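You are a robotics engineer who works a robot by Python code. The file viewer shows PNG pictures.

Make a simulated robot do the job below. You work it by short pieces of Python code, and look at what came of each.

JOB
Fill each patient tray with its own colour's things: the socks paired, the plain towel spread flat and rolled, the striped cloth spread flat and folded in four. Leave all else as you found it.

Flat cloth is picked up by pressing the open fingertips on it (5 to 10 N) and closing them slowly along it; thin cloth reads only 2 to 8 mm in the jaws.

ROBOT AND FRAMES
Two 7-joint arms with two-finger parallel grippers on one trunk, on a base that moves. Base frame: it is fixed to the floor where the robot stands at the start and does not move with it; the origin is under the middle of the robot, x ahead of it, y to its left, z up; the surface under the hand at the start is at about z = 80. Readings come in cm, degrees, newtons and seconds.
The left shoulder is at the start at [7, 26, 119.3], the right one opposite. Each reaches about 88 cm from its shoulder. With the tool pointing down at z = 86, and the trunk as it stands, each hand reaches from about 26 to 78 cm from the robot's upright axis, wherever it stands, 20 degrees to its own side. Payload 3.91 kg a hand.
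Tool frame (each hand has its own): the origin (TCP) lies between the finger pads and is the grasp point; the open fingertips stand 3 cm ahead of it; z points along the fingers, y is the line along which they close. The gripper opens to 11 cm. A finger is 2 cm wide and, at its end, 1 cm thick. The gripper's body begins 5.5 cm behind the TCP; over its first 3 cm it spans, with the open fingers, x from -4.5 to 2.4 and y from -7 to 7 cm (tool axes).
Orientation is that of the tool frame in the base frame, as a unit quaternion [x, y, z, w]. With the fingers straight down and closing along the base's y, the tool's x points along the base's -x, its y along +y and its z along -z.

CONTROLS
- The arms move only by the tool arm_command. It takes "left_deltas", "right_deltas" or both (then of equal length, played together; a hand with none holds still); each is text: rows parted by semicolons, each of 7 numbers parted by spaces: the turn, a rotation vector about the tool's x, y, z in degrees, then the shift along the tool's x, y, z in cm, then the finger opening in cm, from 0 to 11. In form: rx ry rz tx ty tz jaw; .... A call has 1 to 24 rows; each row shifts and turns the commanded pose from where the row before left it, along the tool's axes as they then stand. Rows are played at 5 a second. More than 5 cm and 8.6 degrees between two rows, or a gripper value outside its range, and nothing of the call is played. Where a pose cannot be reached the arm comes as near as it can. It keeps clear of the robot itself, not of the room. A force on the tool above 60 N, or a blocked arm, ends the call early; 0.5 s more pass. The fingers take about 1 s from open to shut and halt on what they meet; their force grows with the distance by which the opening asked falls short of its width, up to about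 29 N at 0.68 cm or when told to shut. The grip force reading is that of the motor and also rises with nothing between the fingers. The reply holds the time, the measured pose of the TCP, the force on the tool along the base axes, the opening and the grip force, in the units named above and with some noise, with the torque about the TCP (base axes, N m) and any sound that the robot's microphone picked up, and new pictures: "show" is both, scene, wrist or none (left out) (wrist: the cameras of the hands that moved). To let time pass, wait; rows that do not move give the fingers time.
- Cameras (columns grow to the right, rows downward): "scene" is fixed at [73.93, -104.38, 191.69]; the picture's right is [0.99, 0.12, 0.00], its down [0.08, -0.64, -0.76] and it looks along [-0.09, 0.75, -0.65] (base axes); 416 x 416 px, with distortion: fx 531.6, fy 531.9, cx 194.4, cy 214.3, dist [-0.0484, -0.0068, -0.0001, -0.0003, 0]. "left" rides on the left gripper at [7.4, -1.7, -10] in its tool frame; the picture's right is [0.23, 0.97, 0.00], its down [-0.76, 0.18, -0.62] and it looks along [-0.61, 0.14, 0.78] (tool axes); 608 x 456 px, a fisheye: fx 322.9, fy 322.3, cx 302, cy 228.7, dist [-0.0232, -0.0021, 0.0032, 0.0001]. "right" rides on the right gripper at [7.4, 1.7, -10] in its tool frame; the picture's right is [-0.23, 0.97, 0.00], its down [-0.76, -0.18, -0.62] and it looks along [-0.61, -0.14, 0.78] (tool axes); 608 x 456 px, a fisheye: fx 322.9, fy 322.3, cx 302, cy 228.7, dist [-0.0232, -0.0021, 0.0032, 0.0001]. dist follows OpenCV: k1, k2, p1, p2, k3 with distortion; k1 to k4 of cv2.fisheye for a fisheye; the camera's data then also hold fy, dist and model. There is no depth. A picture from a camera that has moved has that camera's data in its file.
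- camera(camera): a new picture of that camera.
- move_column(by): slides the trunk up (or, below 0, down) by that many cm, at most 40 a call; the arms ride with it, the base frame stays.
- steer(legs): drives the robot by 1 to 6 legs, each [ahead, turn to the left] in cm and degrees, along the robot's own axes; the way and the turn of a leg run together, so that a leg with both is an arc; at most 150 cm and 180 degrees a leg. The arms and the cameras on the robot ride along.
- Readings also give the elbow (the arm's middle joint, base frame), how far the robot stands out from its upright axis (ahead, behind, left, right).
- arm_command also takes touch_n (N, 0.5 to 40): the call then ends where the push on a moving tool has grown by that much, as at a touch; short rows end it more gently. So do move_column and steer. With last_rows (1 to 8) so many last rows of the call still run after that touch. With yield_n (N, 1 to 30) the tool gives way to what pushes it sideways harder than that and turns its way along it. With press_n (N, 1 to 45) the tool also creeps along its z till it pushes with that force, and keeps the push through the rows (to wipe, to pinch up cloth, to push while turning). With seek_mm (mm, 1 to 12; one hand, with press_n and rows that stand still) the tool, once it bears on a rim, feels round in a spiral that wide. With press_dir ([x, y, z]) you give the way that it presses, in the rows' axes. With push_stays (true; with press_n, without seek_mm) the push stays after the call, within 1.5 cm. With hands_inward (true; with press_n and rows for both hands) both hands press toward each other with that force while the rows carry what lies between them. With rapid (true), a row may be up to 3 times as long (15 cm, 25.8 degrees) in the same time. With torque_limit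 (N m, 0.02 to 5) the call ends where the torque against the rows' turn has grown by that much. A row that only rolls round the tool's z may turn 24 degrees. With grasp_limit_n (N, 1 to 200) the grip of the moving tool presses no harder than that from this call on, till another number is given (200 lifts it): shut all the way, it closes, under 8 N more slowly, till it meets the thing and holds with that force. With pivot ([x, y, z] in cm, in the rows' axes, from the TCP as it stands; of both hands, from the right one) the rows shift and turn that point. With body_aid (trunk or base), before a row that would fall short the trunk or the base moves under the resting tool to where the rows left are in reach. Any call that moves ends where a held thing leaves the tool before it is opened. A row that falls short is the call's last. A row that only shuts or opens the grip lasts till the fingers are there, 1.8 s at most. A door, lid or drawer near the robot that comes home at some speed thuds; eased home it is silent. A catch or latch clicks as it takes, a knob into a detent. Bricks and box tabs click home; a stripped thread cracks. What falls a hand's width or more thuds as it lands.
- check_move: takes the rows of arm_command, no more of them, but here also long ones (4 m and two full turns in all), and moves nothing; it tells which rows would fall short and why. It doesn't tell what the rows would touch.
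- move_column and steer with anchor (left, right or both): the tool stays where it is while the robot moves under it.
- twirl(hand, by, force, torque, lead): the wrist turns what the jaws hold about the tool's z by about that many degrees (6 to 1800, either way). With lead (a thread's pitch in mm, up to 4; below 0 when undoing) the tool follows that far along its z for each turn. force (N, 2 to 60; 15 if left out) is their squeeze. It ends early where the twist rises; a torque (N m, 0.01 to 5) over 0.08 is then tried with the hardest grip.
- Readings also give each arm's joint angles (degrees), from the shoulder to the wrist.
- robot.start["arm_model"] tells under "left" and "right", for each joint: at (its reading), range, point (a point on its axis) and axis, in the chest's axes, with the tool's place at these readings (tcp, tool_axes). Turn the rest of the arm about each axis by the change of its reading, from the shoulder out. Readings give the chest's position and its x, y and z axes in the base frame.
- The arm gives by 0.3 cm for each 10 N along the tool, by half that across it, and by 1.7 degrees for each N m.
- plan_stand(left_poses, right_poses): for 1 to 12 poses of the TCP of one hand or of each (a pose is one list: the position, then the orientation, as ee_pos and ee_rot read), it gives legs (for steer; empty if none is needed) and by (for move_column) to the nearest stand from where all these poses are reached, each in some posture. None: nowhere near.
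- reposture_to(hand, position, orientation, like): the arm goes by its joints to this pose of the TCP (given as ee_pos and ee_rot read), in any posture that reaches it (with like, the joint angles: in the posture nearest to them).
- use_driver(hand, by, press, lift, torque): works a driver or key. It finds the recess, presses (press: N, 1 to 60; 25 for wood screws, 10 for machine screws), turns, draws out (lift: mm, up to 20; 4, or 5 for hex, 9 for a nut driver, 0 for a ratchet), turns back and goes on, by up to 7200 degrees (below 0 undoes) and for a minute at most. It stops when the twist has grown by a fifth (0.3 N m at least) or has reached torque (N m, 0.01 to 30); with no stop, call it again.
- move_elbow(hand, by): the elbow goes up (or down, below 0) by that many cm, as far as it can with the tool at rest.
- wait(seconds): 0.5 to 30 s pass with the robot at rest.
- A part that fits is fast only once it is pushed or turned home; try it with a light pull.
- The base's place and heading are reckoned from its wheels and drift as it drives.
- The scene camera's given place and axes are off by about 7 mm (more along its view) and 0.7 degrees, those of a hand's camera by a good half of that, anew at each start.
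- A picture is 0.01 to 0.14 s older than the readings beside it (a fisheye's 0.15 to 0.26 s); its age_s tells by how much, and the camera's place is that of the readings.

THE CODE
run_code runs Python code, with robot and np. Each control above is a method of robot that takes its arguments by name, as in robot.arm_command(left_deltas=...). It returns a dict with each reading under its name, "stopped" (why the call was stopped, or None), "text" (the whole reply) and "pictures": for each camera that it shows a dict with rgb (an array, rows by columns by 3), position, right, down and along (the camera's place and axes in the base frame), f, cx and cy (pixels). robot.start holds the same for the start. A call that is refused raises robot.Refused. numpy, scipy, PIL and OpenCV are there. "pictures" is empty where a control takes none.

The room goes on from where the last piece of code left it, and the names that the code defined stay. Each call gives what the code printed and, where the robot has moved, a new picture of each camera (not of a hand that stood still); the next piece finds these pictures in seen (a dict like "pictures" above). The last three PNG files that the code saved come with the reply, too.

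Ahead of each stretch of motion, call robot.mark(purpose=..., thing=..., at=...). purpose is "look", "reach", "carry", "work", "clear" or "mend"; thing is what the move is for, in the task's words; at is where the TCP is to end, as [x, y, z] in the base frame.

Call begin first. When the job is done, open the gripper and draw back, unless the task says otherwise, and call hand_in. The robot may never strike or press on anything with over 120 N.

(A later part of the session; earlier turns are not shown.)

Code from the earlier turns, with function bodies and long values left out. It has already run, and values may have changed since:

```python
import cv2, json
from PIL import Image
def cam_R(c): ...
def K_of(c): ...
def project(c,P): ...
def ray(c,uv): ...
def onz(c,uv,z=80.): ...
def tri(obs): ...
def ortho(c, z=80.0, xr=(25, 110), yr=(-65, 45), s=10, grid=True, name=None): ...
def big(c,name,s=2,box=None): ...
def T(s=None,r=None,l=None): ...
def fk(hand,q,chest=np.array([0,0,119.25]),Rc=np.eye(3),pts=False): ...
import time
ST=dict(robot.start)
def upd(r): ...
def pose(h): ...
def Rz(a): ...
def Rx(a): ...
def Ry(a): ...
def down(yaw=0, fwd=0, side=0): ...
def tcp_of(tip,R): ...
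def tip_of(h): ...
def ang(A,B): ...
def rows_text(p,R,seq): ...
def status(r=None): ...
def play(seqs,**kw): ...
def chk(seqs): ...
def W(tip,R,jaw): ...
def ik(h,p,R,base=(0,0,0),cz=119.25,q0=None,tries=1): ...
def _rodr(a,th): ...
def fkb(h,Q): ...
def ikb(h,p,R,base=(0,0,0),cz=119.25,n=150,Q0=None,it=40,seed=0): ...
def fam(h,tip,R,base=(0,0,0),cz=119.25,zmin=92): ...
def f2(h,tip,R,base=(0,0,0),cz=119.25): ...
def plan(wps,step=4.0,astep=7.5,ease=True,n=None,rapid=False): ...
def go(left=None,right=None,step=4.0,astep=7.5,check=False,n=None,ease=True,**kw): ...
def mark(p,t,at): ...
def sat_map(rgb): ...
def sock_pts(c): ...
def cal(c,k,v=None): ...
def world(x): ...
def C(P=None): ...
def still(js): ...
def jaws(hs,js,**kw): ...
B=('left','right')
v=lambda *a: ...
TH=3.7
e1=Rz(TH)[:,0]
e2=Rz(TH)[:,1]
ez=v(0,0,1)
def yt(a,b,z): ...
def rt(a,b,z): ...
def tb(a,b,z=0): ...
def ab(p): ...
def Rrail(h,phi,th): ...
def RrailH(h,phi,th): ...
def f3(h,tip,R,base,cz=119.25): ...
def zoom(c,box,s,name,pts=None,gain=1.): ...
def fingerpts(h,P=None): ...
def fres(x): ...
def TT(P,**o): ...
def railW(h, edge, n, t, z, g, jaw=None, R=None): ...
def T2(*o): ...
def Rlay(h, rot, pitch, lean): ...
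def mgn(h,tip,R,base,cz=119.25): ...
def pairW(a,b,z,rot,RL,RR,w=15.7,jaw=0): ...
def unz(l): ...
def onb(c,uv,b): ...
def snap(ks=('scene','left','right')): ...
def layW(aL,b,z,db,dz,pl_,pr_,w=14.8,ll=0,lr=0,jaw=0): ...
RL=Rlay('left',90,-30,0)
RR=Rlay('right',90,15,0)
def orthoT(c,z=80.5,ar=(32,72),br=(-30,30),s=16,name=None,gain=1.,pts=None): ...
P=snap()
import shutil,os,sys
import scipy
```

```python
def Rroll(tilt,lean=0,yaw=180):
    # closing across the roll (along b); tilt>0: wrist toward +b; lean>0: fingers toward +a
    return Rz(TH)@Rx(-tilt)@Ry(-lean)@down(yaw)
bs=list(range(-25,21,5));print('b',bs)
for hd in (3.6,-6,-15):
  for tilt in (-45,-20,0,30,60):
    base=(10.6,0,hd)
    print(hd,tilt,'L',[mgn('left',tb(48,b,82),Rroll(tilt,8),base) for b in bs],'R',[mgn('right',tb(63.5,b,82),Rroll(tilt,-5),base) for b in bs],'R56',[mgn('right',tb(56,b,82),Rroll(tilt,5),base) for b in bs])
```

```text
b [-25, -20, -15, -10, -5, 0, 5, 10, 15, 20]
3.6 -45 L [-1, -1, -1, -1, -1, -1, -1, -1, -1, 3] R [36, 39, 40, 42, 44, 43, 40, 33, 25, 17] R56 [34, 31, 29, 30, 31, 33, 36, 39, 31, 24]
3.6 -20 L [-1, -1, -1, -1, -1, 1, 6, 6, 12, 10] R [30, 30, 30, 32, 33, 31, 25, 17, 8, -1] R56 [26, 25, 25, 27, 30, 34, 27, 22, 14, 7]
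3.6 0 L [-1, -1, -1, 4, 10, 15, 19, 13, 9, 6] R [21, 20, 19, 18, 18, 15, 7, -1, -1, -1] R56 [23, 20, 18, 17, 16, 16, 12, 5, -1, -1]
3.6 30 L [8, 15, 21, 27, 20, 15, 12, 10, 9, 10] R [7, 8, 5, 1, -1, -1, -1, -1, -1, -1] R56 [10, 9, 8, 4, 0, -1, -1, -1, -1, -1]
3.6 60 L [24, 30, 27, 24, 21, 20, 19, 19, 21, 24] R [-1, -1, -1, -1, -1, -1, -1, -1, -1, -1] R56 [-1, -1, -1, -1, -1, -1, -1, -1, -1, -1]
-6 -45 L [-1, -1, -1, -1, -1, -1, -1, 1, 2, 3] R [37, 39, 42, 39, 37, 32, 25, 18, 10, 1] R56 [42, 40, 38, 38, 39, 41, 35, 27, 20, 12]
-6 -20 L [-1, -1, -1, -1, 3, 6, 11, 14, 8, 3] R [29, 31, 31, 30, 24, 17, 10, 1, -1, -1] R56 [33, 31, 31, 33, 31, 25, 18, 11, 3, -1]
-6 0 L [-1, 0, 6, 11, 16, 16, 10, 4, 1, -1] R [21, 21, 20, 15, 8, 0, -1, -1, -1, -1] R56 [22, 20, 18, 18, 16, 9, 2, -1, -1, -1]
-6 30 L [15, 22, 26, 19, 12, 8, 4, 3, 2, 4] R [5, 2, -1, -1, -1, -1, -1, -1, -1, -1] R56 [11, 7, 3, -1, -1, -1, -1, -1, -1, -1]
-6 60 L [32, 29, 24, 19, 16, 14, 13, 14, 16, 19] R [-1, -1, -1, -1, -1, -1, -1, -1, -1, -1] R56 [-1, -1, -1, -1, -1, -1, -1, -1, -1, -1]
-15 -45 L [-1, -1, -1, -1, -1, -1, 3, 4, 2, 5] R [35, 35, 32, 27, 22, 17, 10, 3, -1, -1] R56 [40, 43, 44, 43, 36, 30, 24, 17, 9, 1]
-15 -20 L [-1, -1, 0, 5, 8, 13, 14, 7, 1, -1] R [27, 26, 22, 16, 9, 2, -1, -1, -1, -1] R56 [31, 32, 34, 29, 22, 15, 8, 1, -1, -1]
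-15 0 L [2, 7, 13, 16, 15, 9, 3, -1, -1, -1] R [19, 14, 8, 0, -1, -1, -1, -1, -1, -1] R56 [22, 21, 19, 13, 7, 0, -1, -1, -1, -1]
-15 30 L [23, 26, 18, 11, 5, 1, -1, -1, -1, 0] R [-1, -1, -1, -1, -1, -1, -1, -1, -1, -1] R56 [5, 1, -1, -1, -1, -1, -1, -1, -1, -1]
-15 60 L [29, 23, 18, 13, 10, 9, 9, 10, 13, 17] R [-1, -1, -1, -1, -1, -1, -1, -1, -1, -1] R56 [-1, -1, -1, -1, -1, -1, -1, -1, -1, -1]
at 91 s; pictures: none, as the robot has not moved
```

```python
print('b',bs)
def mg2(h,tip,R,base,cz):
    Q,mg,E=ikb(h,tcp_of(tip,R),R,base,cz,n=60)
    if not len(Q):return -1
    sel=(Q[:,2]<0)&(Q[:,0]>0)&(E[:,2]>100)&(Q[:,4]<40)
    return int(mg[sel].max()) if sel.any() else -1
for cz in (130,140):
 for hd in (3.6,-8):
  for tilt in (-45,-20,0,30,55):
    base=(10.6,0,hd)
    print(cz,hd,tilt,'L',[mg2('left',tb(48,b,82),Rroll(tilt,8),base,cz) for b in bs],'R',[mg2('right',tb(63.5,b,82),Rroll(tilt,-5),base,cz) for b in bs],'R56',[mg2('right',tb(56,b,82),Rroll(tilt,5),base,cz) for b in bs])
```

```text
b [-25, -20, -15, -10, -5, 0, 5, 10, 15, 20]
130 3.6 -45 L [-1, -1, -1, -1, -1, -1, -1, -1, -1, 0] R [32, 34, 35, 36, 37, 38, 34, 28, 19, 10] R56 [48, 46, 45, 44, 42, 43, 44, 37, 30, 22]
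130 3.6 -20 L [-1, -1, -1, -1, -1, 1, 5, 9, 10, 8] R [31, 31, 33, 33, 34, 28, 21, 13, 2, -1] R56 [36, 37, 37, 37, 36, 35, 29, 22, 14, 6]
130 3.6 0 L [-1, -1, 0, 6, 10, 16, 20, 21, 19, 17] R [23, 24, 25, 24, 20, 13, 3, -1, -1, -1] R56 [24, 22, 24, 25, 23, 18, 12, 5, -1, -1]
130 3.6 30 L [10, 18, 25, 33, 34, 30, 27, 25, 24, 25] R [5, 6, 6, 0, 0, 0, -1, -1, -1, -1] R56 [5, 3, 4, 3, -1, -1, -1, -1, -1, -1]
130 3.6 55 L [24, 30, 38, 41, 38, 35, 35, 35, 36, 39] R [-1, 0, 0, 0, -1, -1, -1, -1, -1, -1] R56 [-1, -1, -1, -1, -1, -1, -1, -1, -1, -1]
130 -8 -45 L [-1, -1, -1, -1, -1, -1, -1, 0, 0, 0] R [29, 27, 30, 31, 28, 22, 15, 7, -1, -1] R56 [37, 38, 39, 40, 41, 36, 30, 23, 15, 8]
130 -8 -20 L [-1, -1, -1, -1, 4, 7, 10, 11, 9, 6] R [27, 29, 29, 24, 17, 9, 0, -1, -1, -1] R56 [36, 37, 37, 36, 29, 23, 16, 9, 0, -1]
130 -8 0 L [-1, 3, 8, 12, 18, 18, 19, 17, 14, 12] R [22, 21, 15, 9, 0, -1, -1, -1, -1, -1] R56 [25, 25, 25, 20, 14, 7, 0, -1, -1, -1]
130 -8 30 L [21, 29, 35, 31, 26, 22, 18, 17, 17, 18] R [3, 3, 5, 0, -1, -1, -1, -1, -1, -1] R56 [5, 4, 1, -1, -1, -1, -1, -1, -1, -1]
130 -8 55 L [34, 42, 38, 33, 30, 28, 28, 28, 30, 19] R [3, 0, -1, -1, -1, -1, -1, -1, -1, -1] R56 [-1, -1, -1, -1, -1, -1, -1, -1, -1, -1]
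140 3.6 -45 L [-1, -1, -1, -1, -1, 1, -1, -1, -1, 0] R [38, 41, 35, 31, 33, 31, 24, 16, 3, -1] R56 [34, 35, 47, 52, 51, 45, 39, 32, 24, 16]
140 3.6 -20 L [-1, -1, -1, 3, 11, 9, 8, 10, 12, 12] R [26, 28, 29, 30, 29, 22, 13, 3, -1, -1] R56 [46, 43, 41, 36, 38, 35, 28, 20, 12, 2]
140 3.6 0 L [-1, -1, 6, 13, 18, 22, 22, 23, 26, 30] R [23, 20, 21, 22, 14, 8, 2, -1, -1, -1] R56 [32, 28, 29, 28, 24, 18, 13, 6, -1, -1]
140 3.6 30 L [9, 18, 25, 33, 40, 46, 43, 41, 41, 40] R [14, 14, 15, 9, -1, -1, -1, -1, -1, -1] R56 [11, 10, 8, 9, 11, 5, -1, -1, -1, -1]
140 3.6 55 L [19, 26, 34, 41, 47, 46, 46, 45, 44, 42] R [13, -1, -1, -1, -1, -1, -1, -1, -1, -1] R56 [1, 1, 2, 6, -1, -1, -1, -1, -1, -1]
140 -8 -45 L [-1, -1, -1, -1, 0, -1, -1, 0, 0, 0] R [-1, 16, 20, 19, 14, 6, -1, -1, -1, -1] R56 [43, 48, 46, 42, 36, 30, 24, 17, 8, -1]
140 -8 -20 L [-1, -1, 5, 9, 7, 9, 10, 11, 11, 9] R [22, 24, 20, 14, 7, 0, -1, -1, -1, -1] R56 [32, 32, 33, 33, 28, 21, 14, 6, -1, -1]
140 -8 0 L [0, 8, 14, 20, 21, 21, 21, 24, 28, 30] R [18, 17, 12, 7, 0, -1, -1, -1, -1, -1] R56 [25, 27, 24, 20, 14, 8, 1, -1, -1, -1]
140 -8 30 L [21, 29, 36, 43, 43, 39, 37, 36, 35, 36] R [14, 6, -1, -1, -1, -1, -1, -1, -1, -1] R56 [15, 14, 14, 10, 2, -1, -1, -1, -1, -1]
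140 -8 55 L [30, 37, 44, 45, 51, 49, 48, 48, 50, 52] R [-1, -1, -1, -1, -1, -1, -1, -1, -1, -1] R56 [10, 10, -1, -1, -1, -1, -1, -1, -1, -1]
at 91 s; pictures: none, as the robot has not moved
```

```python
src='''
import numpy as np, cv2
class Sim:
    def __init__(s,Lg=1.8,hy=0.,L=41.,h=1.,t=.45,mu_t=.5,mu_c=.6,mu_f=1.,dt=.03):
        s.N=int(round(L/h))+1;s.h=h;s.t=t;s.B=Lg**3;s.hy=hy;s.mu=(mu_t,mu_c,mu_f);s.dt=dt
        s.x=np.c_[np.arange(s.N)*h,np.full(s.N,t/2)];s.v=np.zeros((s.N,2));s.tp=np.zeros(s.N-2)
        s.ks=6000/h;s.kc=600.*h;s.m=h/981;s.F=[];s.pins=[];s.frames=[];s.Ff=0
        i,j=np.meshgrid(np.arange(s.N),np.arange(s.N-1),indexing='ij');s.far=(j>i+1)|(j<i-2) if h<1.2 else (j>i)|(j<i-1)
    def copy(s):
        import copy;c=copy.copy(s);c.x=s.x.copy();c.v=s.v.copy();c.tp=s.tp.copy();c.frames=list(s.frames);c.F=list(s.F);c.pins=list(s.pins);return c
    def contacts(s,x,F,F0):
        I=[];Wt=[];Nn=[];G=[];U=[];Mu=[];K=[]
        g=x[:,1]-s.t/2;k=np.flatnonzero(g<0);n=len(k)
        I.append(np.c_[k,k,k]);Wt.append(np.tile([1.,0,0],(n,1)));Nn.append(np.tile([0,1.],(n,1)));G.append(g[k]);U.append(np.zeros((n,2)));Mu.append(np.full(n,s.mu[0]));K.append(np.zeros(n))
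        e=x[1:]-x[:-1];d=x[:,None]-x[None,:-1];u=np.clip((d*e).sum(2)/(e*e).sum(1),0,1);r=d-u[...,None]*e;D=np.sqrt((r*r).sum(2))
        i,j=np.nonzero((D<s.t)&s.far&((u<1)|(np.arange(s.N-1)==s.N-2)));n=len(i)
        I.append(np.c_[i,j,j+1]);Wt.append(np.c_[np.ones(n),u[i,j]-1,-u[i,j]]);Nn.append(r[i,j]/D[i,j,None]);G.append(D[i,j]-s.t);U.append(np.zeros((n,2)));Mu.append(np.full(n,s.mu[1]));K.append(np.zeros(n))
        if F:
            a=np.r_[np.repeat(np.arange(s.N-1),3),s.N-2];w=np.r_[np.tile([0,1/3,2/3],s.N-1),1.];p=x[a]*(1-w[:,None])+x[a+1]*w[:,None]
            for (c,th,hw,hl),(c0,th0,_,_) in zip(F,F0):
                R=np.array([[np.cos(th),-np.sin(th)],[np.sin(th),np.cos(th)]]);R0=np.array([[np.cos(th0),-np.sin(th0)],[np.sin(th0),np.cos(th0)]])
                q=(p-c)@R;rr=.15;o=np.abs(q)-[hw-rr,hl-rr];op=np.maximum(o,0);dn=np.hypot(op[:,0],op[:,1]);g=dn+np.minimum(o.max(1),0)-rr-s.t/2
                k=np.flatnonzero(g<0);n=len(k)
                nl=np.where(dn[k,None]>1e-9,op[k]/np.maximum(dn[k,None],1e-9),np.eye(2)[o[k].argmax(1)])*np.sign(q[k])
                I.append(np.c_[a[k],a[k]+1,a[k]]);Wt.append(np.c_[1-w[k],w[k],np.zeros(n)]);Nn.append(nl@R.T);G.append(g[k]);U.append(p[k]-(q[k]@R0.T+c0));Mu.append(np.full(n,s.mu[2]));K.append(np.ones(n))
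        return [np.concatenate(z) for z in(I,Wt,Nn,G,U,Mu,K)]
    def Jmat(s,I,Wt,d):
        J=np.zeros((len(I),s.N,2));r=np.arange(len(I))
        for k in range(3):J[r,I[:,k]]+=Wt[:,k,None]*d
        return J.reshape(len(I),2*s.N)
    def angs(s,x):
        e=x[1:]-x[:-1];return np.arctan2(e[:-1,0]*e[1:,1]-e[:-1,1]*e[1:,0],(e[:-1]*e[1:]).sum(1))
    def step(s,F,pins=()):
        F0=s.F if len(s.F)==len(F) else F;N=s.N;x0=s.x;xt=x0+s.v*s.dt*.7;x=x0+np.clip(s.v*s.dt*.7,-.1,.1);M=s.m/s.dt**2
        ar=np.arange(N-1);a2=np.arange(N-2);kb=s.B/s.h;kh=4*kb if s.hy>0 else 0;lim=s.hy*s.h/4;lam_prev=None
        for it in range(14):
            e=x[1:]-x[:-1];l=np.hypot(e[:,0],e[:,1]);tn=e/l[:,None]
            Js=np.zeros((N-1,N,2));Js[ar,ar]=-tn;Js[ar,ar+1]=tn;Js=Js.reshape(N-1,-1)
            nn=np.c_[-tn[:,1],tn[:,0]]/l[:,None];Jn=np.zeros((N-1,N,2));Jn[ar,ar]=-nn;Jn[ar,ar+1]=nn;Jn=Jn.reshape(N-1,-1);Jb=Jn[1:]-Jn[:-1]
            th=s.angs(x);el=th-s.tp;ec=np.clip(el,-lim,lim);ts=s.ks*(l-s.h)
            g=M*(x-xt).ravel()+Js.T@ts+Jb.T@(kb*th+kh*ec);g[1::2]+=s.h
            H=s.ks*Js.T@Js+Jb.T@((kb+kh*np.minimum(1,lim/np.maximum(abs(el),1e-9)))[:,None]*Jb)+Jn.T@((np.clip(ts,0,300)*l)[:,None]*Jn);H[np.diag_indices(2*N)]+=M
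            for i,p in pins:
                g[2*i:2*i+2]+=500*(x[i]-p);H[2*i,2*i]+=500;H[2*i+1,2*i+1]+=500
            I,Wt,Nn,G,U,Mu,K=s.contacts(x,F,F0)
            if len(G):
                kc=s.kc*np.where(K>0,.5,1);Jc=s.Jmat(I,Wt,Nn);g+=Jc.T@(kc*G);H+=Jc.T@(kc[:,None]*Jc)
                T=np.c_[-Nn[:,1],Nn[:,0]];Jt=s.Jmat(I,Wt,T);u=Jt@(x-x0).ravel()-(U*T).sum(1)
                kf=Mu*(-kc*G)/np.maximum(abs(u),.002);g+=Jt.T@(kf*u);H+=Jt.T@(kf[:,None]*Jt);s.Ff=(kc*-G*K).sum()
            d=-np.linalg.solve(H,g).reshape(N,2);mx=abs(d).max();x=x+d*min(1,.12/max(mx,1e-9))*(1 if it<7 else .6)
            if mx<.001:break
        s.v=(x-x0)/s.dt;s.x=x;s.F=F
        if kh:th=s.angs(x);s.tp=th-np.clip(th-s.tp,-lim,lim)
    def snap(s,lab=''):s.frames.append((s.x.copy(),list(s.F),lab))
    def turns(s):return -s.angs(s.x[::-1]).sum()/2/np.pi
def finger(tip,tilt,w):
    th=-np.radians(tilt);up=np.array([-np.sin(th),np.cos(th)]);return (np.asarray(tip,float)+up*4.25,th,w/2,4.25)
def draw(rows,name,sc=11,W=17,Hh=9):
    nc=max(len(r) for r in rows);im=np.full((len(rows)*Hh*sc,nc*W*sc,3),255,np.uint8)
    for i,r in enumerate(rows):
        for j,(x,F,lab) in enumerate(r):
            t=np.full((Hh*sc,W*sc,3),255,np.uint8);x0=x[:,0].min()-3;f=lambda p:np.round(np.c_[(p[:,0]-x0)*sc,(Hh-.5-p[:,1])*sc]*8).astype(np.int32)
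            for c,th,hw,hl in F:
                R=np.array([[np.cos(th),-np.sin(th)],[np.sin(th),np.cos(th)]]);cv2.fillPoly(t,[f(np.array([[-hw,-hl],[hw,-hl],[hw,hl],[-hw,hl]])@R.T+c)],(150,150,170),cv2.LINE_AA,3)
            cv2.polylines(t,[f(x)],False,(200,120,0),2,cv2.LINE_AA,3);cv2.putText(t,lab+' @%.1f'%(x0+3),(2,10),0,.33,(0,0,0),1,cv2.LINE_AA);t[-1]=0;t[:,-1]=200
            im[i*Hh*sc:(i+1)*Hh*sc,j*W*sc:(j+1)*W*sc]=t
    cv2.imwrite(name,im[...,::-1])
'''
open('rollsim.py','w').write(src);exec(src)
def path(pts,ds=.12):
    pts=np.array(pts,float);d=np.r_[0,np.cumsum(np.maximum(np.linalg.norm(np.diff(pts[:,:2],axis=0),axis=1),np.abs(np.diff(pts[:,2:],axis=0)).max(1)*.03 if pts.shape[1]>2 else 0)+1e-6)]
    u=np.linspace(0,d[-1],int(d[-1]/ds)+2);return np.stack([np.interp(u,d,pts[:,k]) for k in range(pts.shape[1])],1)
def fold1(s,X,Z=1.2,tilt=20):
    # the edge held in the jaws, pointing along the fingers
    for bx,bz,tl in path([(1,.25,-89),(1,1.5,-30),(2,3.5,0),(X*.6,X*.45,tilt),(X-.5,Z+1,tilt),(X,Z,tilt)]):
        up=np.array([np.sin(np.radians(tl)),np.cos(np.radians(tl))]);p=np.array([bx,bz])
        s.step([],[(1,p),(0,p+up*s.h)])
t0=time.time();rows=[]
for Lg,hy in((1.3,0),(1.8,0),(1.8,.2),(2.4,0)):
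    fr=[]
    for X in(6,9,12):
        s=Sim(Lg,hy);fold1(s,X);s.snap(f'Lg{Lg} hy{hy} X{X}')
        for _ in range(30):s.step([])
        s.snap('free');fr+=s.frames
    rows.append(fr)
draw(rows,'a.png');print(time.time()-t0)
```

```text
1.99635910987854
at 91 s; pictures: a.png
```

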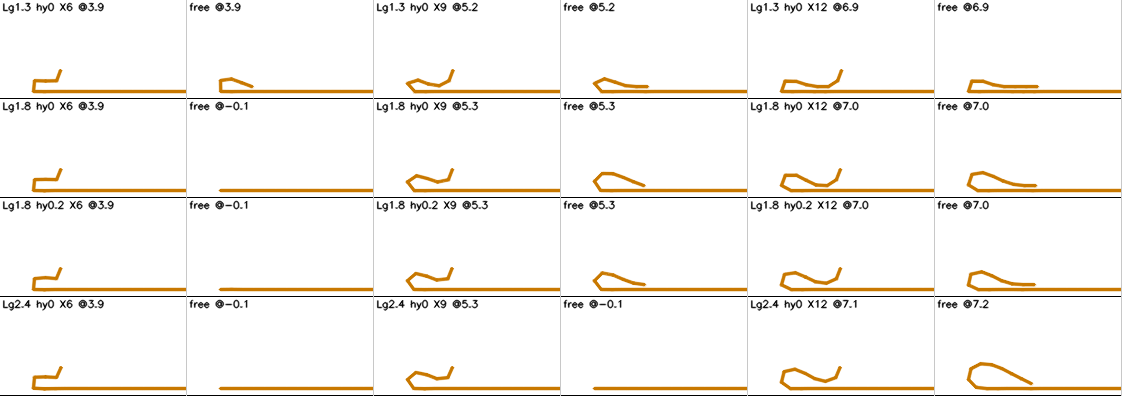

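```python
def rollbox(s):
    x=s.x;hi=x[:,1]>s.t*1.2
    if not hi.any():return x[0,0],x[0,0],s.t
    k=np.flatnonzero(hi).max();return x[:k+1,0].min()-s.t/2,x[:k+1,0].max()+s.t/2,x[:,1].max()+s.t/2
def run_path(s,pts,tilt,w=2,snaps=(),lab=''):
    Pp=path(pts);s.F=[];ks={int(f*(len(Pp)-1)) for f in snaps};mx=0
    for i,p in enumerate(Pp):
        s.step([finger(p[:2],tilt if len(p)<3 else p[2],w)]);mx=max(mx,s.Ff)
        if i in ks:s.snap(lab+' F%.0f'%s.Ff)
    return mx
def settle(s,n=20):
    for _ in range(n):s.step([])
def mk(Lg,hy,X=None,**k):
    s=Sim(Lg,hy,**k);fold1(s,X or max(8,5.3*Lg));settle(s,30);return s
def strokeA(s,tilt=0,k=.6,S=7,x0=.2):
    xr,xf,H=rollbox(s);Wd=xf-xr;z=max(k*H,H-1.2)
    run_path(s,[(xr+x0*Wd-.8,H+.3),(xr+x0*Wd,z),(xr+x0*Wd+S,z),(xr+x0*Wd+S+1,H+2)],tilt,snaps=(.8,));settle(s,12);s.snap('%.2f'%s.turns())
t0=time.time();rows=[]
for Lg,hy in((1.3,0),(1.8,0),(1.8,.2),(2.4,0)):
  for k,S_ in((.6,7),(.75,6)):
    s=mk(Lg,hy);s.snap(f'Lg{Lg} hy{hy}')
    for i in range(4):strokeA(s,0,k,S_)
    rows.append(s.frames)
draw(rows,'a.png',sc=12,W=14,Hh=7);print(time.time()-t0)
```

```text
6.751683473587036
at 91 s; pictures: a.png
```

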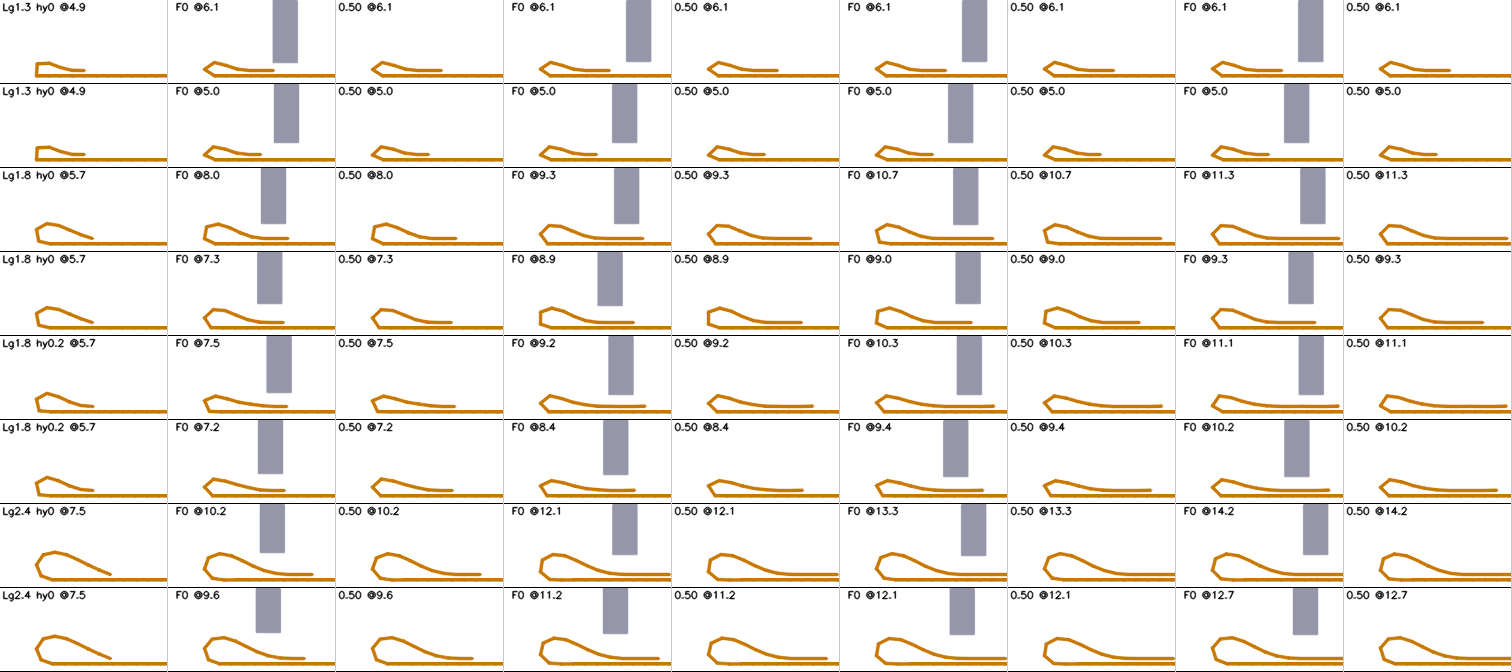

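```python
def grip(p):
    x_,z_,tl,g=p;u=np.array([np.cos(np.radians(tl)),-np.sin(np.radians(tl))]);c=np.array([x_,z_])
    return [finger(c-u*(g/2+.5),tl,1),finger(c+u*(g/2+.5),tl,1)]
def run_grip(s,pts,snaps=(),ds=.1):
    s.F=[];mx=0
    for k in range(len(pts)-1):
        a,b=np.array(pts[k],float),np.array(pts[k+1],float)
        n=int(max(np.linalg.norm(f1[0]-f0[0]) for f0,f1 in zip(grip(a),grip(b)))/ds+abs(b[3]-a[3])/2/ds*.3)+2
        for u in np.linspace(0,1,n)[1:]:s.step(grip(a+(b-a)*u));mx=max(mx,s.Ff)
        if k+1 in snaps:s.snap('F%.0f'%s.Ff)
    return mx
def layers(s):return int(np.ceil(2*s.turns()+.5))
def flipA(s,nl,t1=20,t0_=0,snaps=(2,4,5),extra=.3):
    xr,xf,H=rollbox(s);Wd=xf-xr;g0=Wd+.8;g1=nl*s.t+extra;xp=xf+.4
    c1=xp-g1/2
    run_grip(s,[(xp-g0/2,H+.5,t0_,g0),(xp-g0/2,.6,t0_,g0),(c1,.6,t0_,g1),(c1+.5,1.6,t1*.5,g1),(c1+2,1.6,t1,g1),(c1+2+2.2,2.2,t1,g1+3),(c1+2+5,4.5,t1,g1+3),(c1+8,8,t1,g1+3)],snaps)
    settle(s,25);s.snap('%.2f'%s.turns())
t0=time.time();rows=[]
for Lg,hy in((1.3,0),(1.8,0),(1.8,.2),(2.4,0)):
    s=mk(Lg,hy);s.snap(f'Lg{Lg} hy{hy}')
    flipA(s,2);flipA(s,3)
    rows.append(s.frames)
draw(rows,'a.png',sc=12,W=14,Hh=8);print(time.time()-t0)
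```

```text
5.645672082901001
at 91 s; pictures: a.png
```

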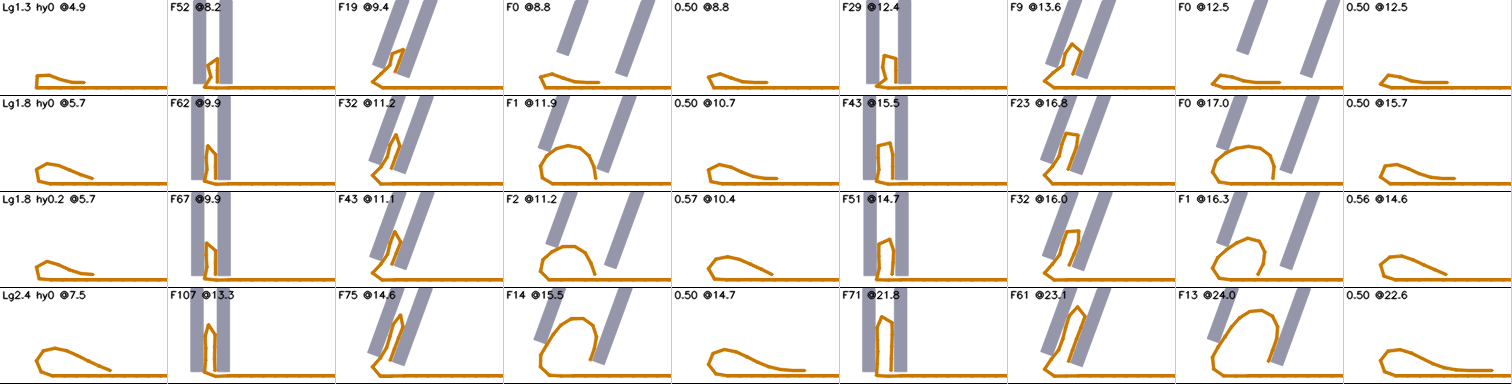

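```python
def spiral(Lg,hy,circ,turns,**k):
    s=Sim(Lg,hy,**k);r0=circ/2/np.pi;th=np.linspace(0,2*np.pi*turns,2000);r=r0+s.t*1.05*th/2/np.pi;Rm=r[-1]
    a=-np.pi/2+(th-th[-1]);p=np.c_[r*np.cos(a),Rm+s.t/2+r*np.sin(a)]
    p=np.r_[p,p[-1]+np.c_[np.linspace(.01,60,2000),np.zeros(2000)]];d=np.r_[0,np.cumsum(np.linalg.norm(np.diff(p,axis=0),axis=1))]
    u=np.arange(s.N)*s.h;s.x=np.c_[np.interp(u,d,p[:,0]),np.interp(u,d,p[:,1])]
    if hy:th=s.angs(s.x);lim=hy*s.h/4;s.tp=th.copy()
    return s
t0=time.time();rows=[]
for Lg,hy in((1.3,0),(1.8,0),(1.8,.2),(2.4,0)):
    fr=[]
    for circ,tu in((7,1),(10,1),(14,1),(7,1.5),(10,1.5),(14,1.5),(7,2.2),(10,2.2),(12,2.2)):
        s=spiral(Lg,hy,circ,tu);settle(s,80);s.snap(f'c{circ} {tu}>%.2f'%s.turns());fr+=s.frames
    rows.append(fr)
draw(rows,'a.png',sc=12,W=14,Hh=8);print(time.time()-t0)
def flipB(s,f=2.5,t1=20,Z=1.2,X=5):
    xr,xf,H=rollbox(s);xp=xf-f;g0=xp-xr+.5;g1=1.0;c1=xp-g1/2
    run_grip(s,[(xp-g0/2,H+.5,0,g0),(xp-g0/2,.88,0,g0),(c1,.88,0,g1),(c1+.5,f+1,0,g1),(c1+X*.7,f*.7+.5,t1,g1),(c1+X,Z+.3,t1,g1),(c1+X+1.5,Z+.9,t1,g1+3),(c1+X+4,Z+1.5,t1,g1+3),(c1+X+5,8,t1,g1+3)],(2,3,4,5,6,7))
    settle(s,25);s.snap('%.2f'%s.turns())
def flipC(s,g1=2.2,z=2.2,S=5,t1=25):
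    xr,xf,H=rollbox(s);Wd=xf-xr;g0=Wd+.8;xp=xf+.4;c1=xp-g1/2;sn=np.sin(np.radians(t1));cs=np.cos(np.radians(t1))
    def fromrear(x_,z_,tl,g):return (x_+g/2*np.cos(np.radians(tl)),z_-g/2*np.sin(np.radians(tl)),tl,g)
    run_grip(s,[(xp-g0/2,H+.5,0,g0),(xp-g0/2,.55,0,g0),(c1,.55,0,g1),fromrear(xp-g1+.6,z-.2,t1,g1),fromrear(xp+.3,z+.3,t1*.6,g1+2),fromrear(xp-g1+S,z,t1*.3,g1+3),fromrear(xp-g1+S+1,8,t1*.3,g1+3)],(1,2,3,4,5))
    settle(s,25);s.snap('%.2f'%s.turns())
rows=[];rows2=[]
for Lg,hy in((1.3,0),(1.8,0),(1.8,.2),(2.4,0)):
    s=mk(Lg,hy,7*Lg);s.snap(f'Lg{Lg} hy{hy}');flipB(s,1.7*Lg,X=3.2*Lg);rows.append(s.frames)
    s=mk(Lg,hy,6*Lg);s.snap(f'Lg{Lg} hy{hy}');flipC(s,1.3*Lg,1.2*Lg,3.5*Lg);rows2.append(s.frames)
draw(rows,'b.png',sc=12,W=16,Hh=8);draw(rows2,'c.png',sc=12,W=16,Hh=8);print(time.time()-t0)
```

```text
3.46346378326416
11.010423421859741
at 91 s; pictures: a.png, b.png, c.png
```

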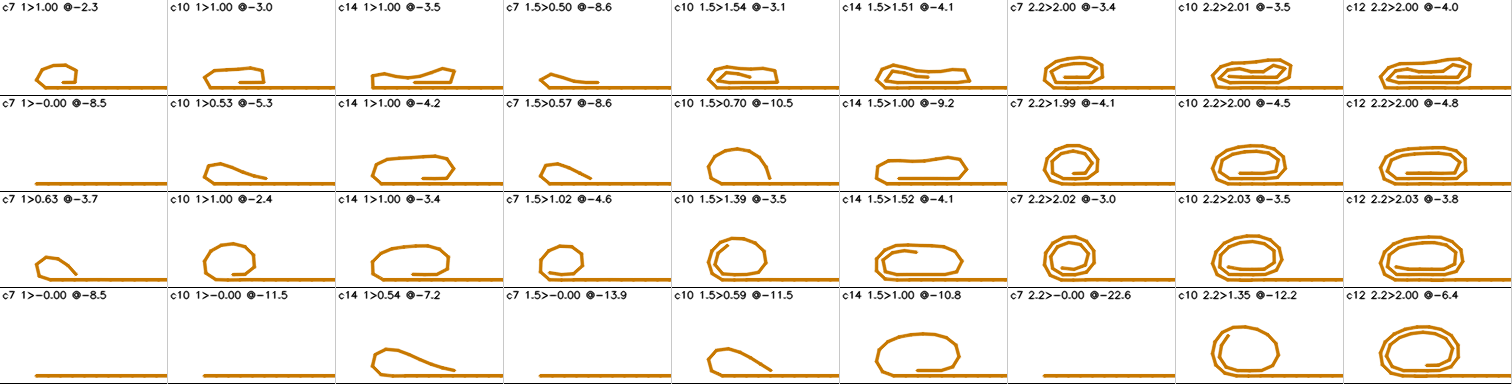

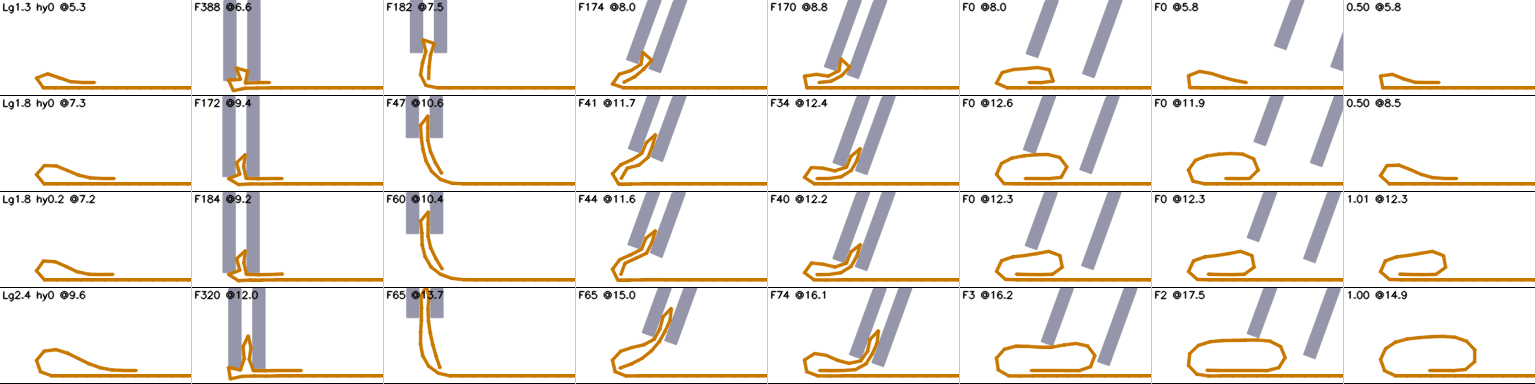

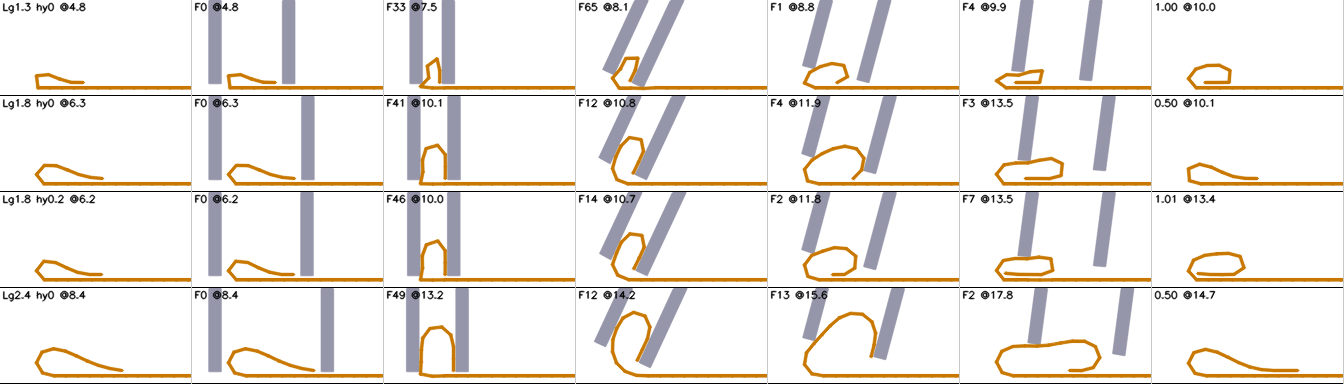

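```python
AL,AR=48.5,63.3
def RW(b,z,tilt,g,dbL=0,dbR=0,tl=None,tr=None):
    return W(tb(AL,b+dbL,z),Rroll(tilt if tl is None else tl,10),g),W(tb(AR,b+dbR,z),Rroll(tilt if tr is None else tr,-5),g)
mark('reach','yellow towel',tb(AL,-19.4,83))
r=upd(robot.steer(legs=[[0,-11.5]]));status()
wl,wr=unz([RW(-19.3,86,0,2.8,-.3)])
wl=[W(tb(42,-23,89),Rz(40)@Rroll(8,5),2.8)]+wl;wr=[W(tb(62,-25,89),Rz(35)@Rroll(-5,-3),2.8)]+wr
c=go(wl,wr,check=True)
if 'every row' in c['text']:go(wl,wr);status()
```

```text
left tip [ 36.19 -22.65  88.1 ] gap 3.06 F [-0.9, -0.8, -0.6] gripF 0.0 q [95.7, -15.4, -105.0, 108.5, -48.0, -6.9, 110.9]
right tip [ 62.19 -25.73  88.4 ] gap 2.82 F [0.0, -0.2, 0.6] gripF 0.0 q [106.3, 29.0, -122.8, 102.7, -50.3, 7.9, -91.2]
t 92.2 stopped None base [10.76, 0.29, -8.6] chest z 119.24
12 rows; left hand would fall short: row 6 (row 6: joint 2, 5 at its end (1 is at the shoulder); short by 0.9 cm and 6.0 degrees; another posture of the arm reaches the last pose; with body_aid the robot looks for a place from which the rows are in reach)
at 92 s; pictures: scene, right, left
```

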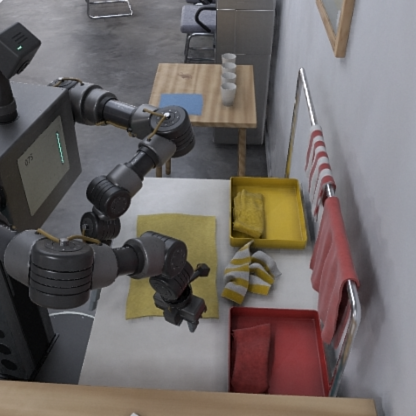

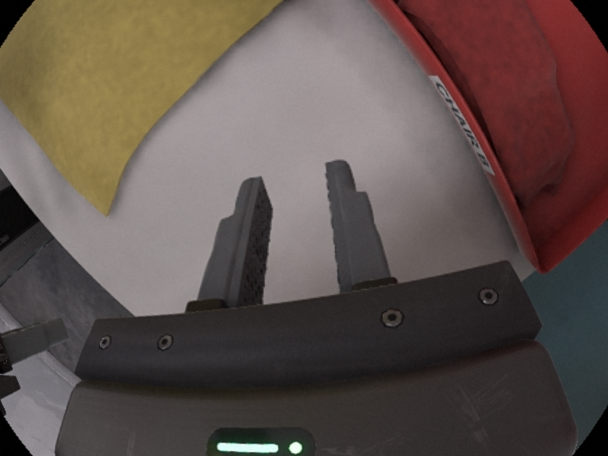

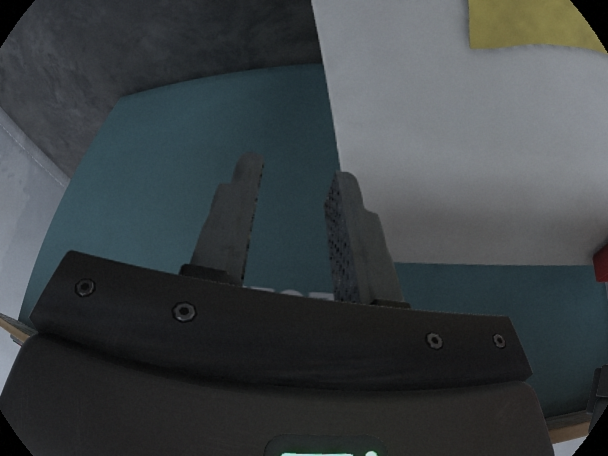

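```python
wl,wr=unz([RW(-19.3,85,0,2.8,-.3)])
wl=[W(tb(43,-22,88),Rroll(15,7,215),2.8)]+wl;wr=[W(tb(62,-25,88),Rroll(-5,-3,212),2.8)]+wr
c=go(wl,wr,check=True)
if 'every row' in c['text']:
    go(wl,wr);status()
    P=snap();orthoT(P['scene'],name='a.png');orthoT(P['right'],name='b.png');orthoT(P['left'],name='c.png',gain=1.3);
```

```text
12 rows; every row is in reach
left tip [ 49.72 -16.41  85.04] gap 2.76 F [-0.2, -0.5, 0.3] gripF 0.1 q [102.7, -23.3, -115.0, 93.2, -65.5, 2.2, 38.0]
right tip [ 64.44 -15.07  85.03] gap 2.82 F [0.4, -0.2, 0.6] gripF 0.1 q [96.9, 3.1, -115.4, 75.5, -69.7, 17.5, -29.4]
t 95.1 stopped None base [10.76, 0.3, -8.6] chest z 119.29
at 95 s; pictures: scene, right, left, a.png, b.png, c.png
```

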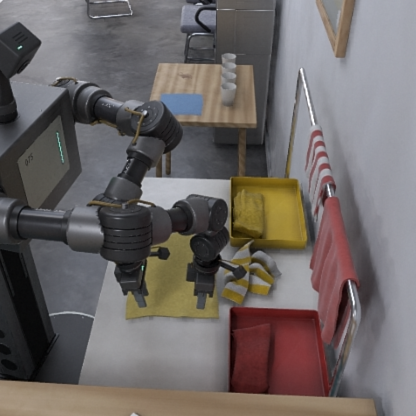

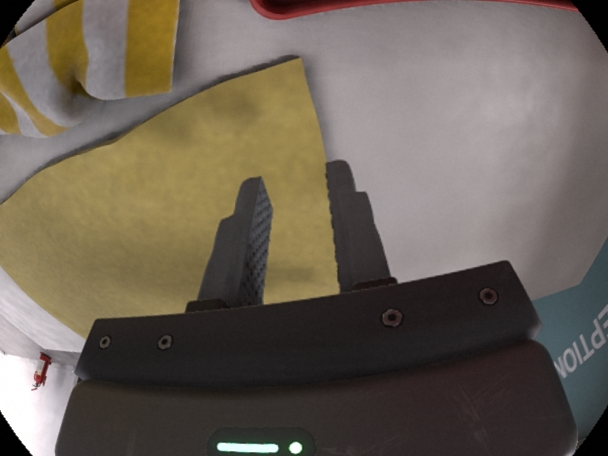

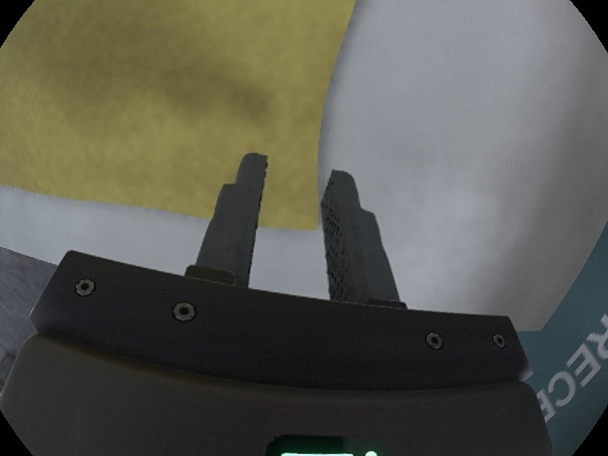

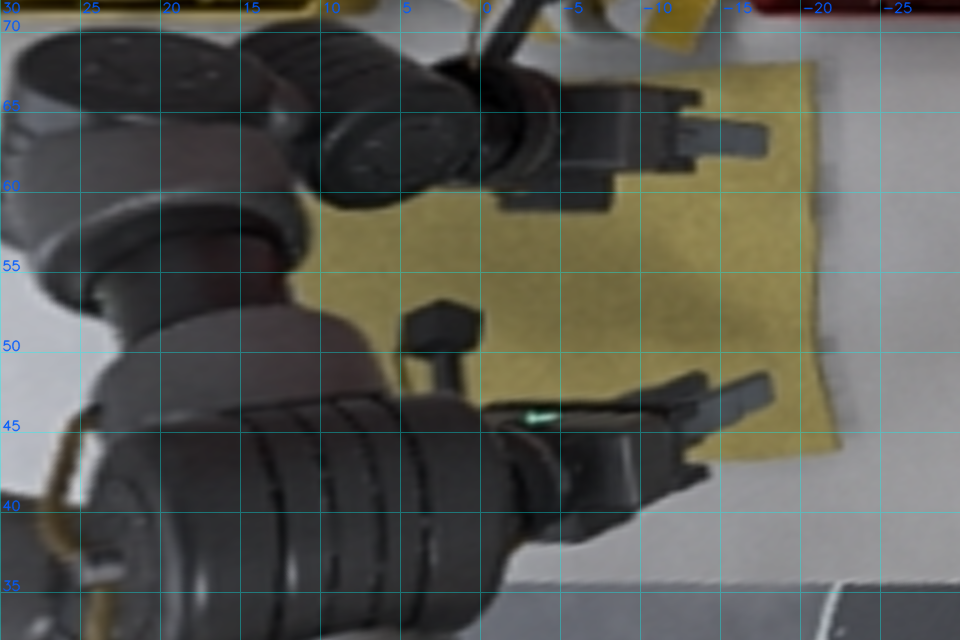

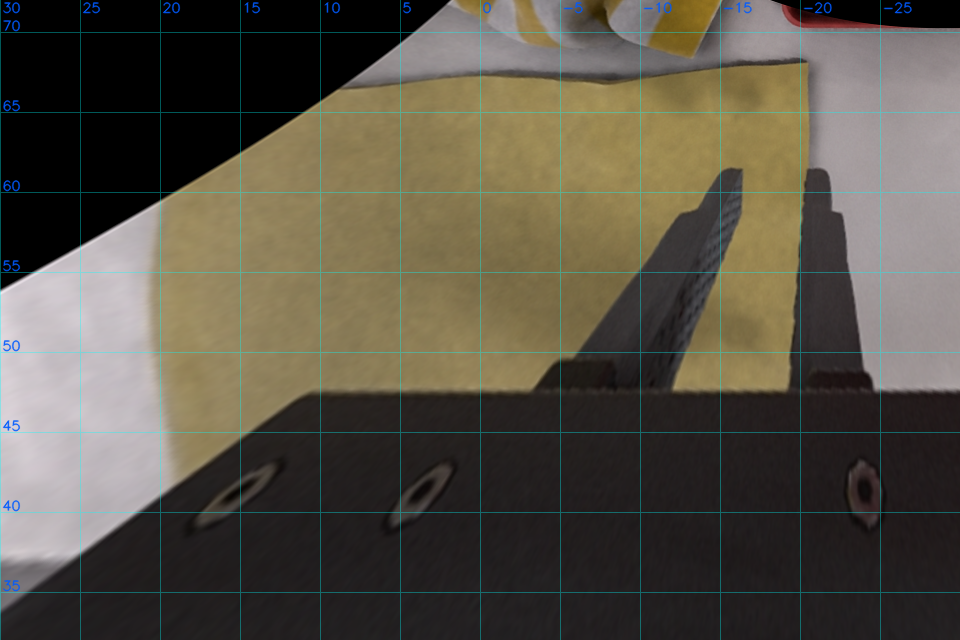

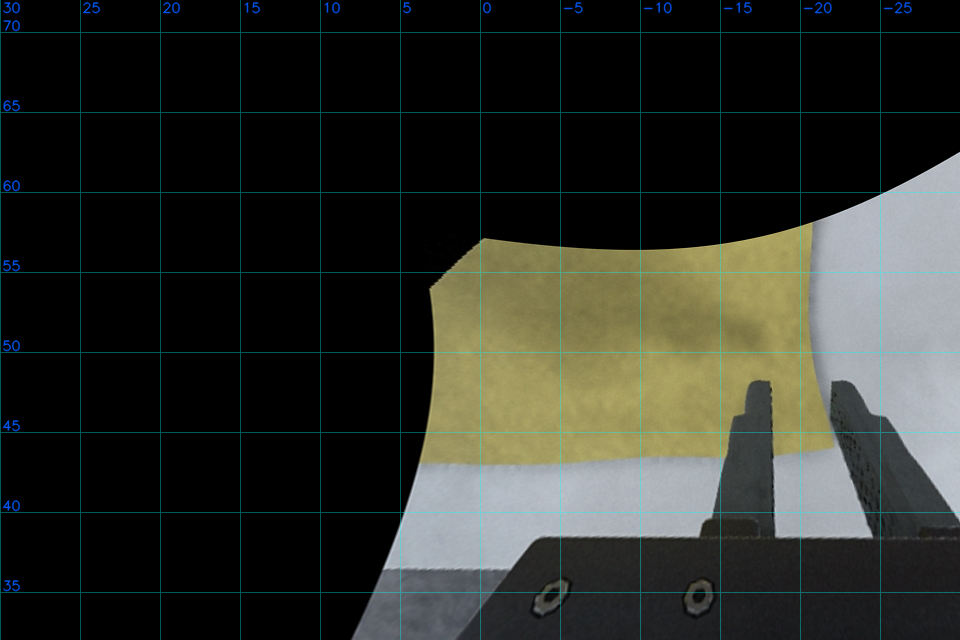

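```python
mark('reach','yellow towel',tb(AL,-19.8,83.5))
go(*unz([RW(-19.2,80.75,0,2.8,-.6)]),step=2.5)
mark('work','yellow towel',tb(AL,-19.8,83.5))
jaws(B,[2.8]*5,press_n=5);status()
jaws(B,[1.4,0],press_n=5);status()
if min(ST['left_finger_gap'],ST['right_finger_gap'])>.2:
    go(*unz([RW(-18.6,83.5,2,0,-.5),RW(-15.5,87,6,0,-.4)]),step=2);status()
P=snap();zoom(P['scene'],(110,250,250,340),8,'a.png',None,1.2);
```

```text
left tip [ 49.69 -16.53  80.46] gap 2.76 F [0.0, 0.2, 7.1] gripF 0.1 q [93.1, -23.7, -114.9, 87.7, -70.1, -4.6, 33.8]
right tip [ 64.38 -15.12  80.43] gap 2.82 F [1.1, -0.7, 3.8] gripF 0.1 q [92.4, 2.2, -117.6, 73.0, -66.7, 13.9, -30.1]
t 97.5 stopped None base [10.76, 0.3, -8.6] chest z 119.2
left tip [ 49.68 -16.56  80.47] gap 0.45 F [0.7, -0.4, 5.2] gripF 6.9 q [93.1, -23.6, -114.8, 87.7, -70.1, -4.7, 33.7]
right tip [ 64.4  -15.07  80.43] gap 0.52 F [0.0, -0.1, 5.3] gripF 7.1 q [92.4, 1.9, -117.7, 72.1, -67.0, 14.7, -30.6]
t 103.4 stopped None base [10.76, 0.3, -8.6] chest z 119.19
left tip [ 49.48 -12.7   86.9 ] gap 0.43 F [-0.1, -0.8, 0.1] gripF 6.5 q [99.5, -12.3, -106.8, 107.5, -71.0, -8.0, 41.6]
right tip [ 64.13 -11.46  86.87] gap 0.51 F [0.1, -0.2, 0.1] gripF 6.9 q [100.8, -6.4, -119.1, 72.3, -72.0, 21.3, -24.2]
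t 105.1 stopped None base [10.76, 0.3, -8.6] chest z 119.07
at 105 s; pictures: scene, right, left, a.png
```

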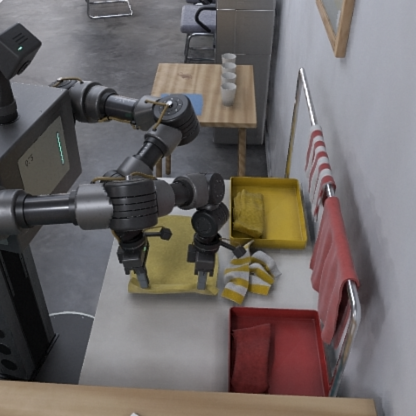

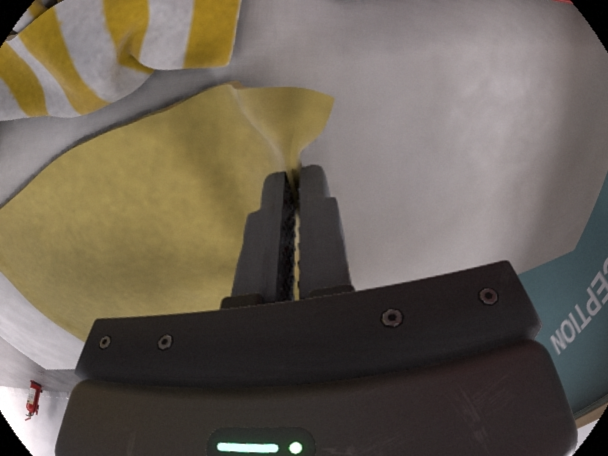

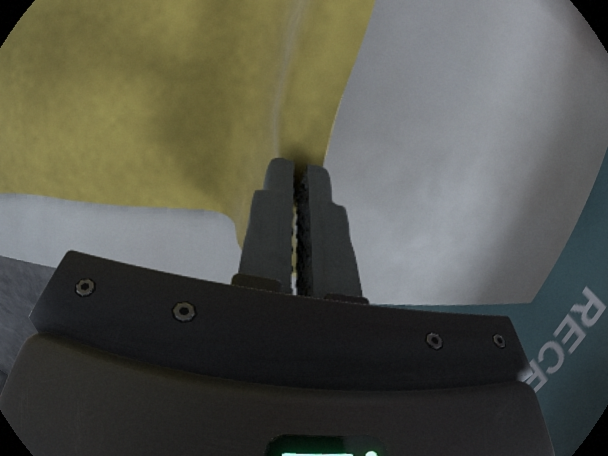

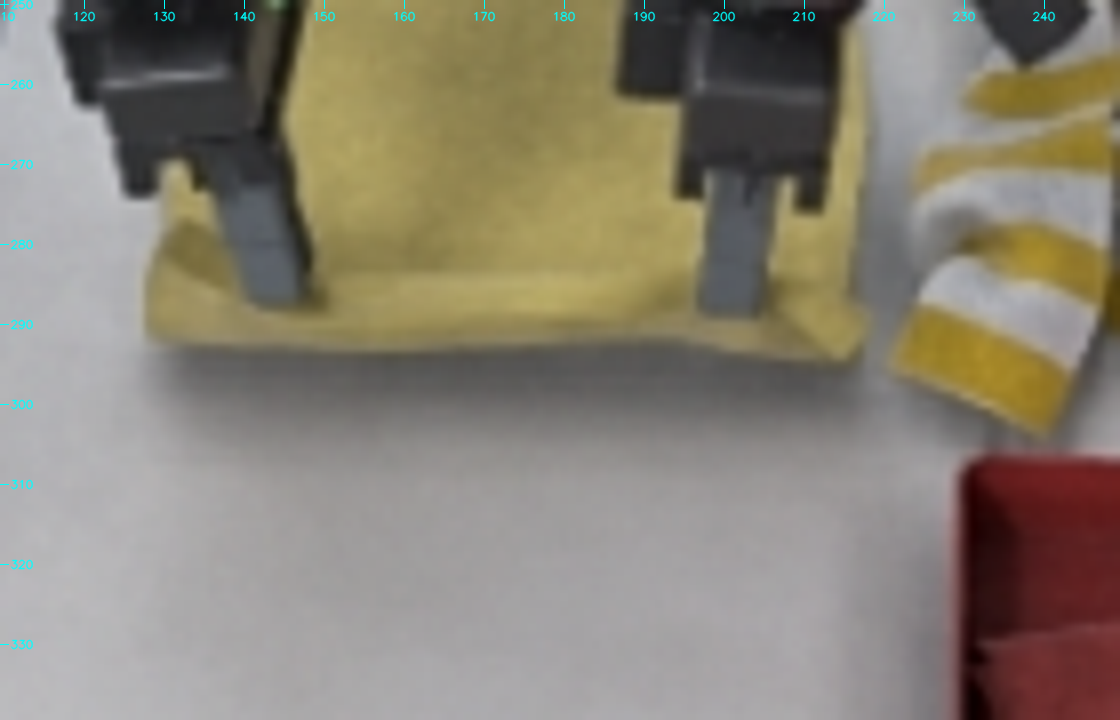

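```python
def sideview(c,a,br,zr=(79,92),s=40,gain=1.3):
    bs_=br[1]-(np.arange(int((br[1]-br[0])*s))+.5)/s;zs=zr[1]-(np.arange(int((zr[1]-zr[0])*s))+.5)/s
    Z,Bb=np.meshgrid(zs,bs_,indexing='ij');Pw=a*e1+Bb.reshape(-1,1)*e2+Z.reshape(-1,1)*ez
    uv=project(c,Pw).astype(np.float32);im=cv2.remap(np.clip(c['rgb']*gain,0,255).astype(np.uint8),uv[:,0].reshape(Z.shape),uv[:,1].reshape(Z.shape),cv2.INTER_CUBIC);ov=im.copy()
    for z in range(int(zr[0])+1,int(zr[1])+1):
        if z%2==0:cv2.line(ov,(0,int((zr[1]-z)*s)),(im.shape[1],int((zr[1]-z)*s)),(0,255,255),1);cv2.putText(ov,str(z),(2,int((zr[1]-z)*s)-2),0,.5,(0,0,255),1)
    for b in range(int(br[0]),int(br[1])+1):
        if b%2==0:cv2.line(ov,(int((br[1]-b)*s),0),(int((br[1]-b)*s),im.shape[0]),(0,255,255),1);cv2.putText(ov,str(b),(int((br[1]-b)*s)+2,14),0,.5,(0,0,255),1)
    return cv2.addWeighted(im,.5,ov,.5,0)
Image.fromarray(np.vstack([sideview(P['left'],43.6,(-22,0)),sideview(P['right'],67.5,(-22,0))])).save('a.png')
zoom(P['right'],(180,50,380,220),5,'b.png',None,1.2);zoom(P['left'],(160,0,400,300),4,'c.png',None,1.5);
```

```text
at 105 s; pictures: a.png, b.png, c.png
```

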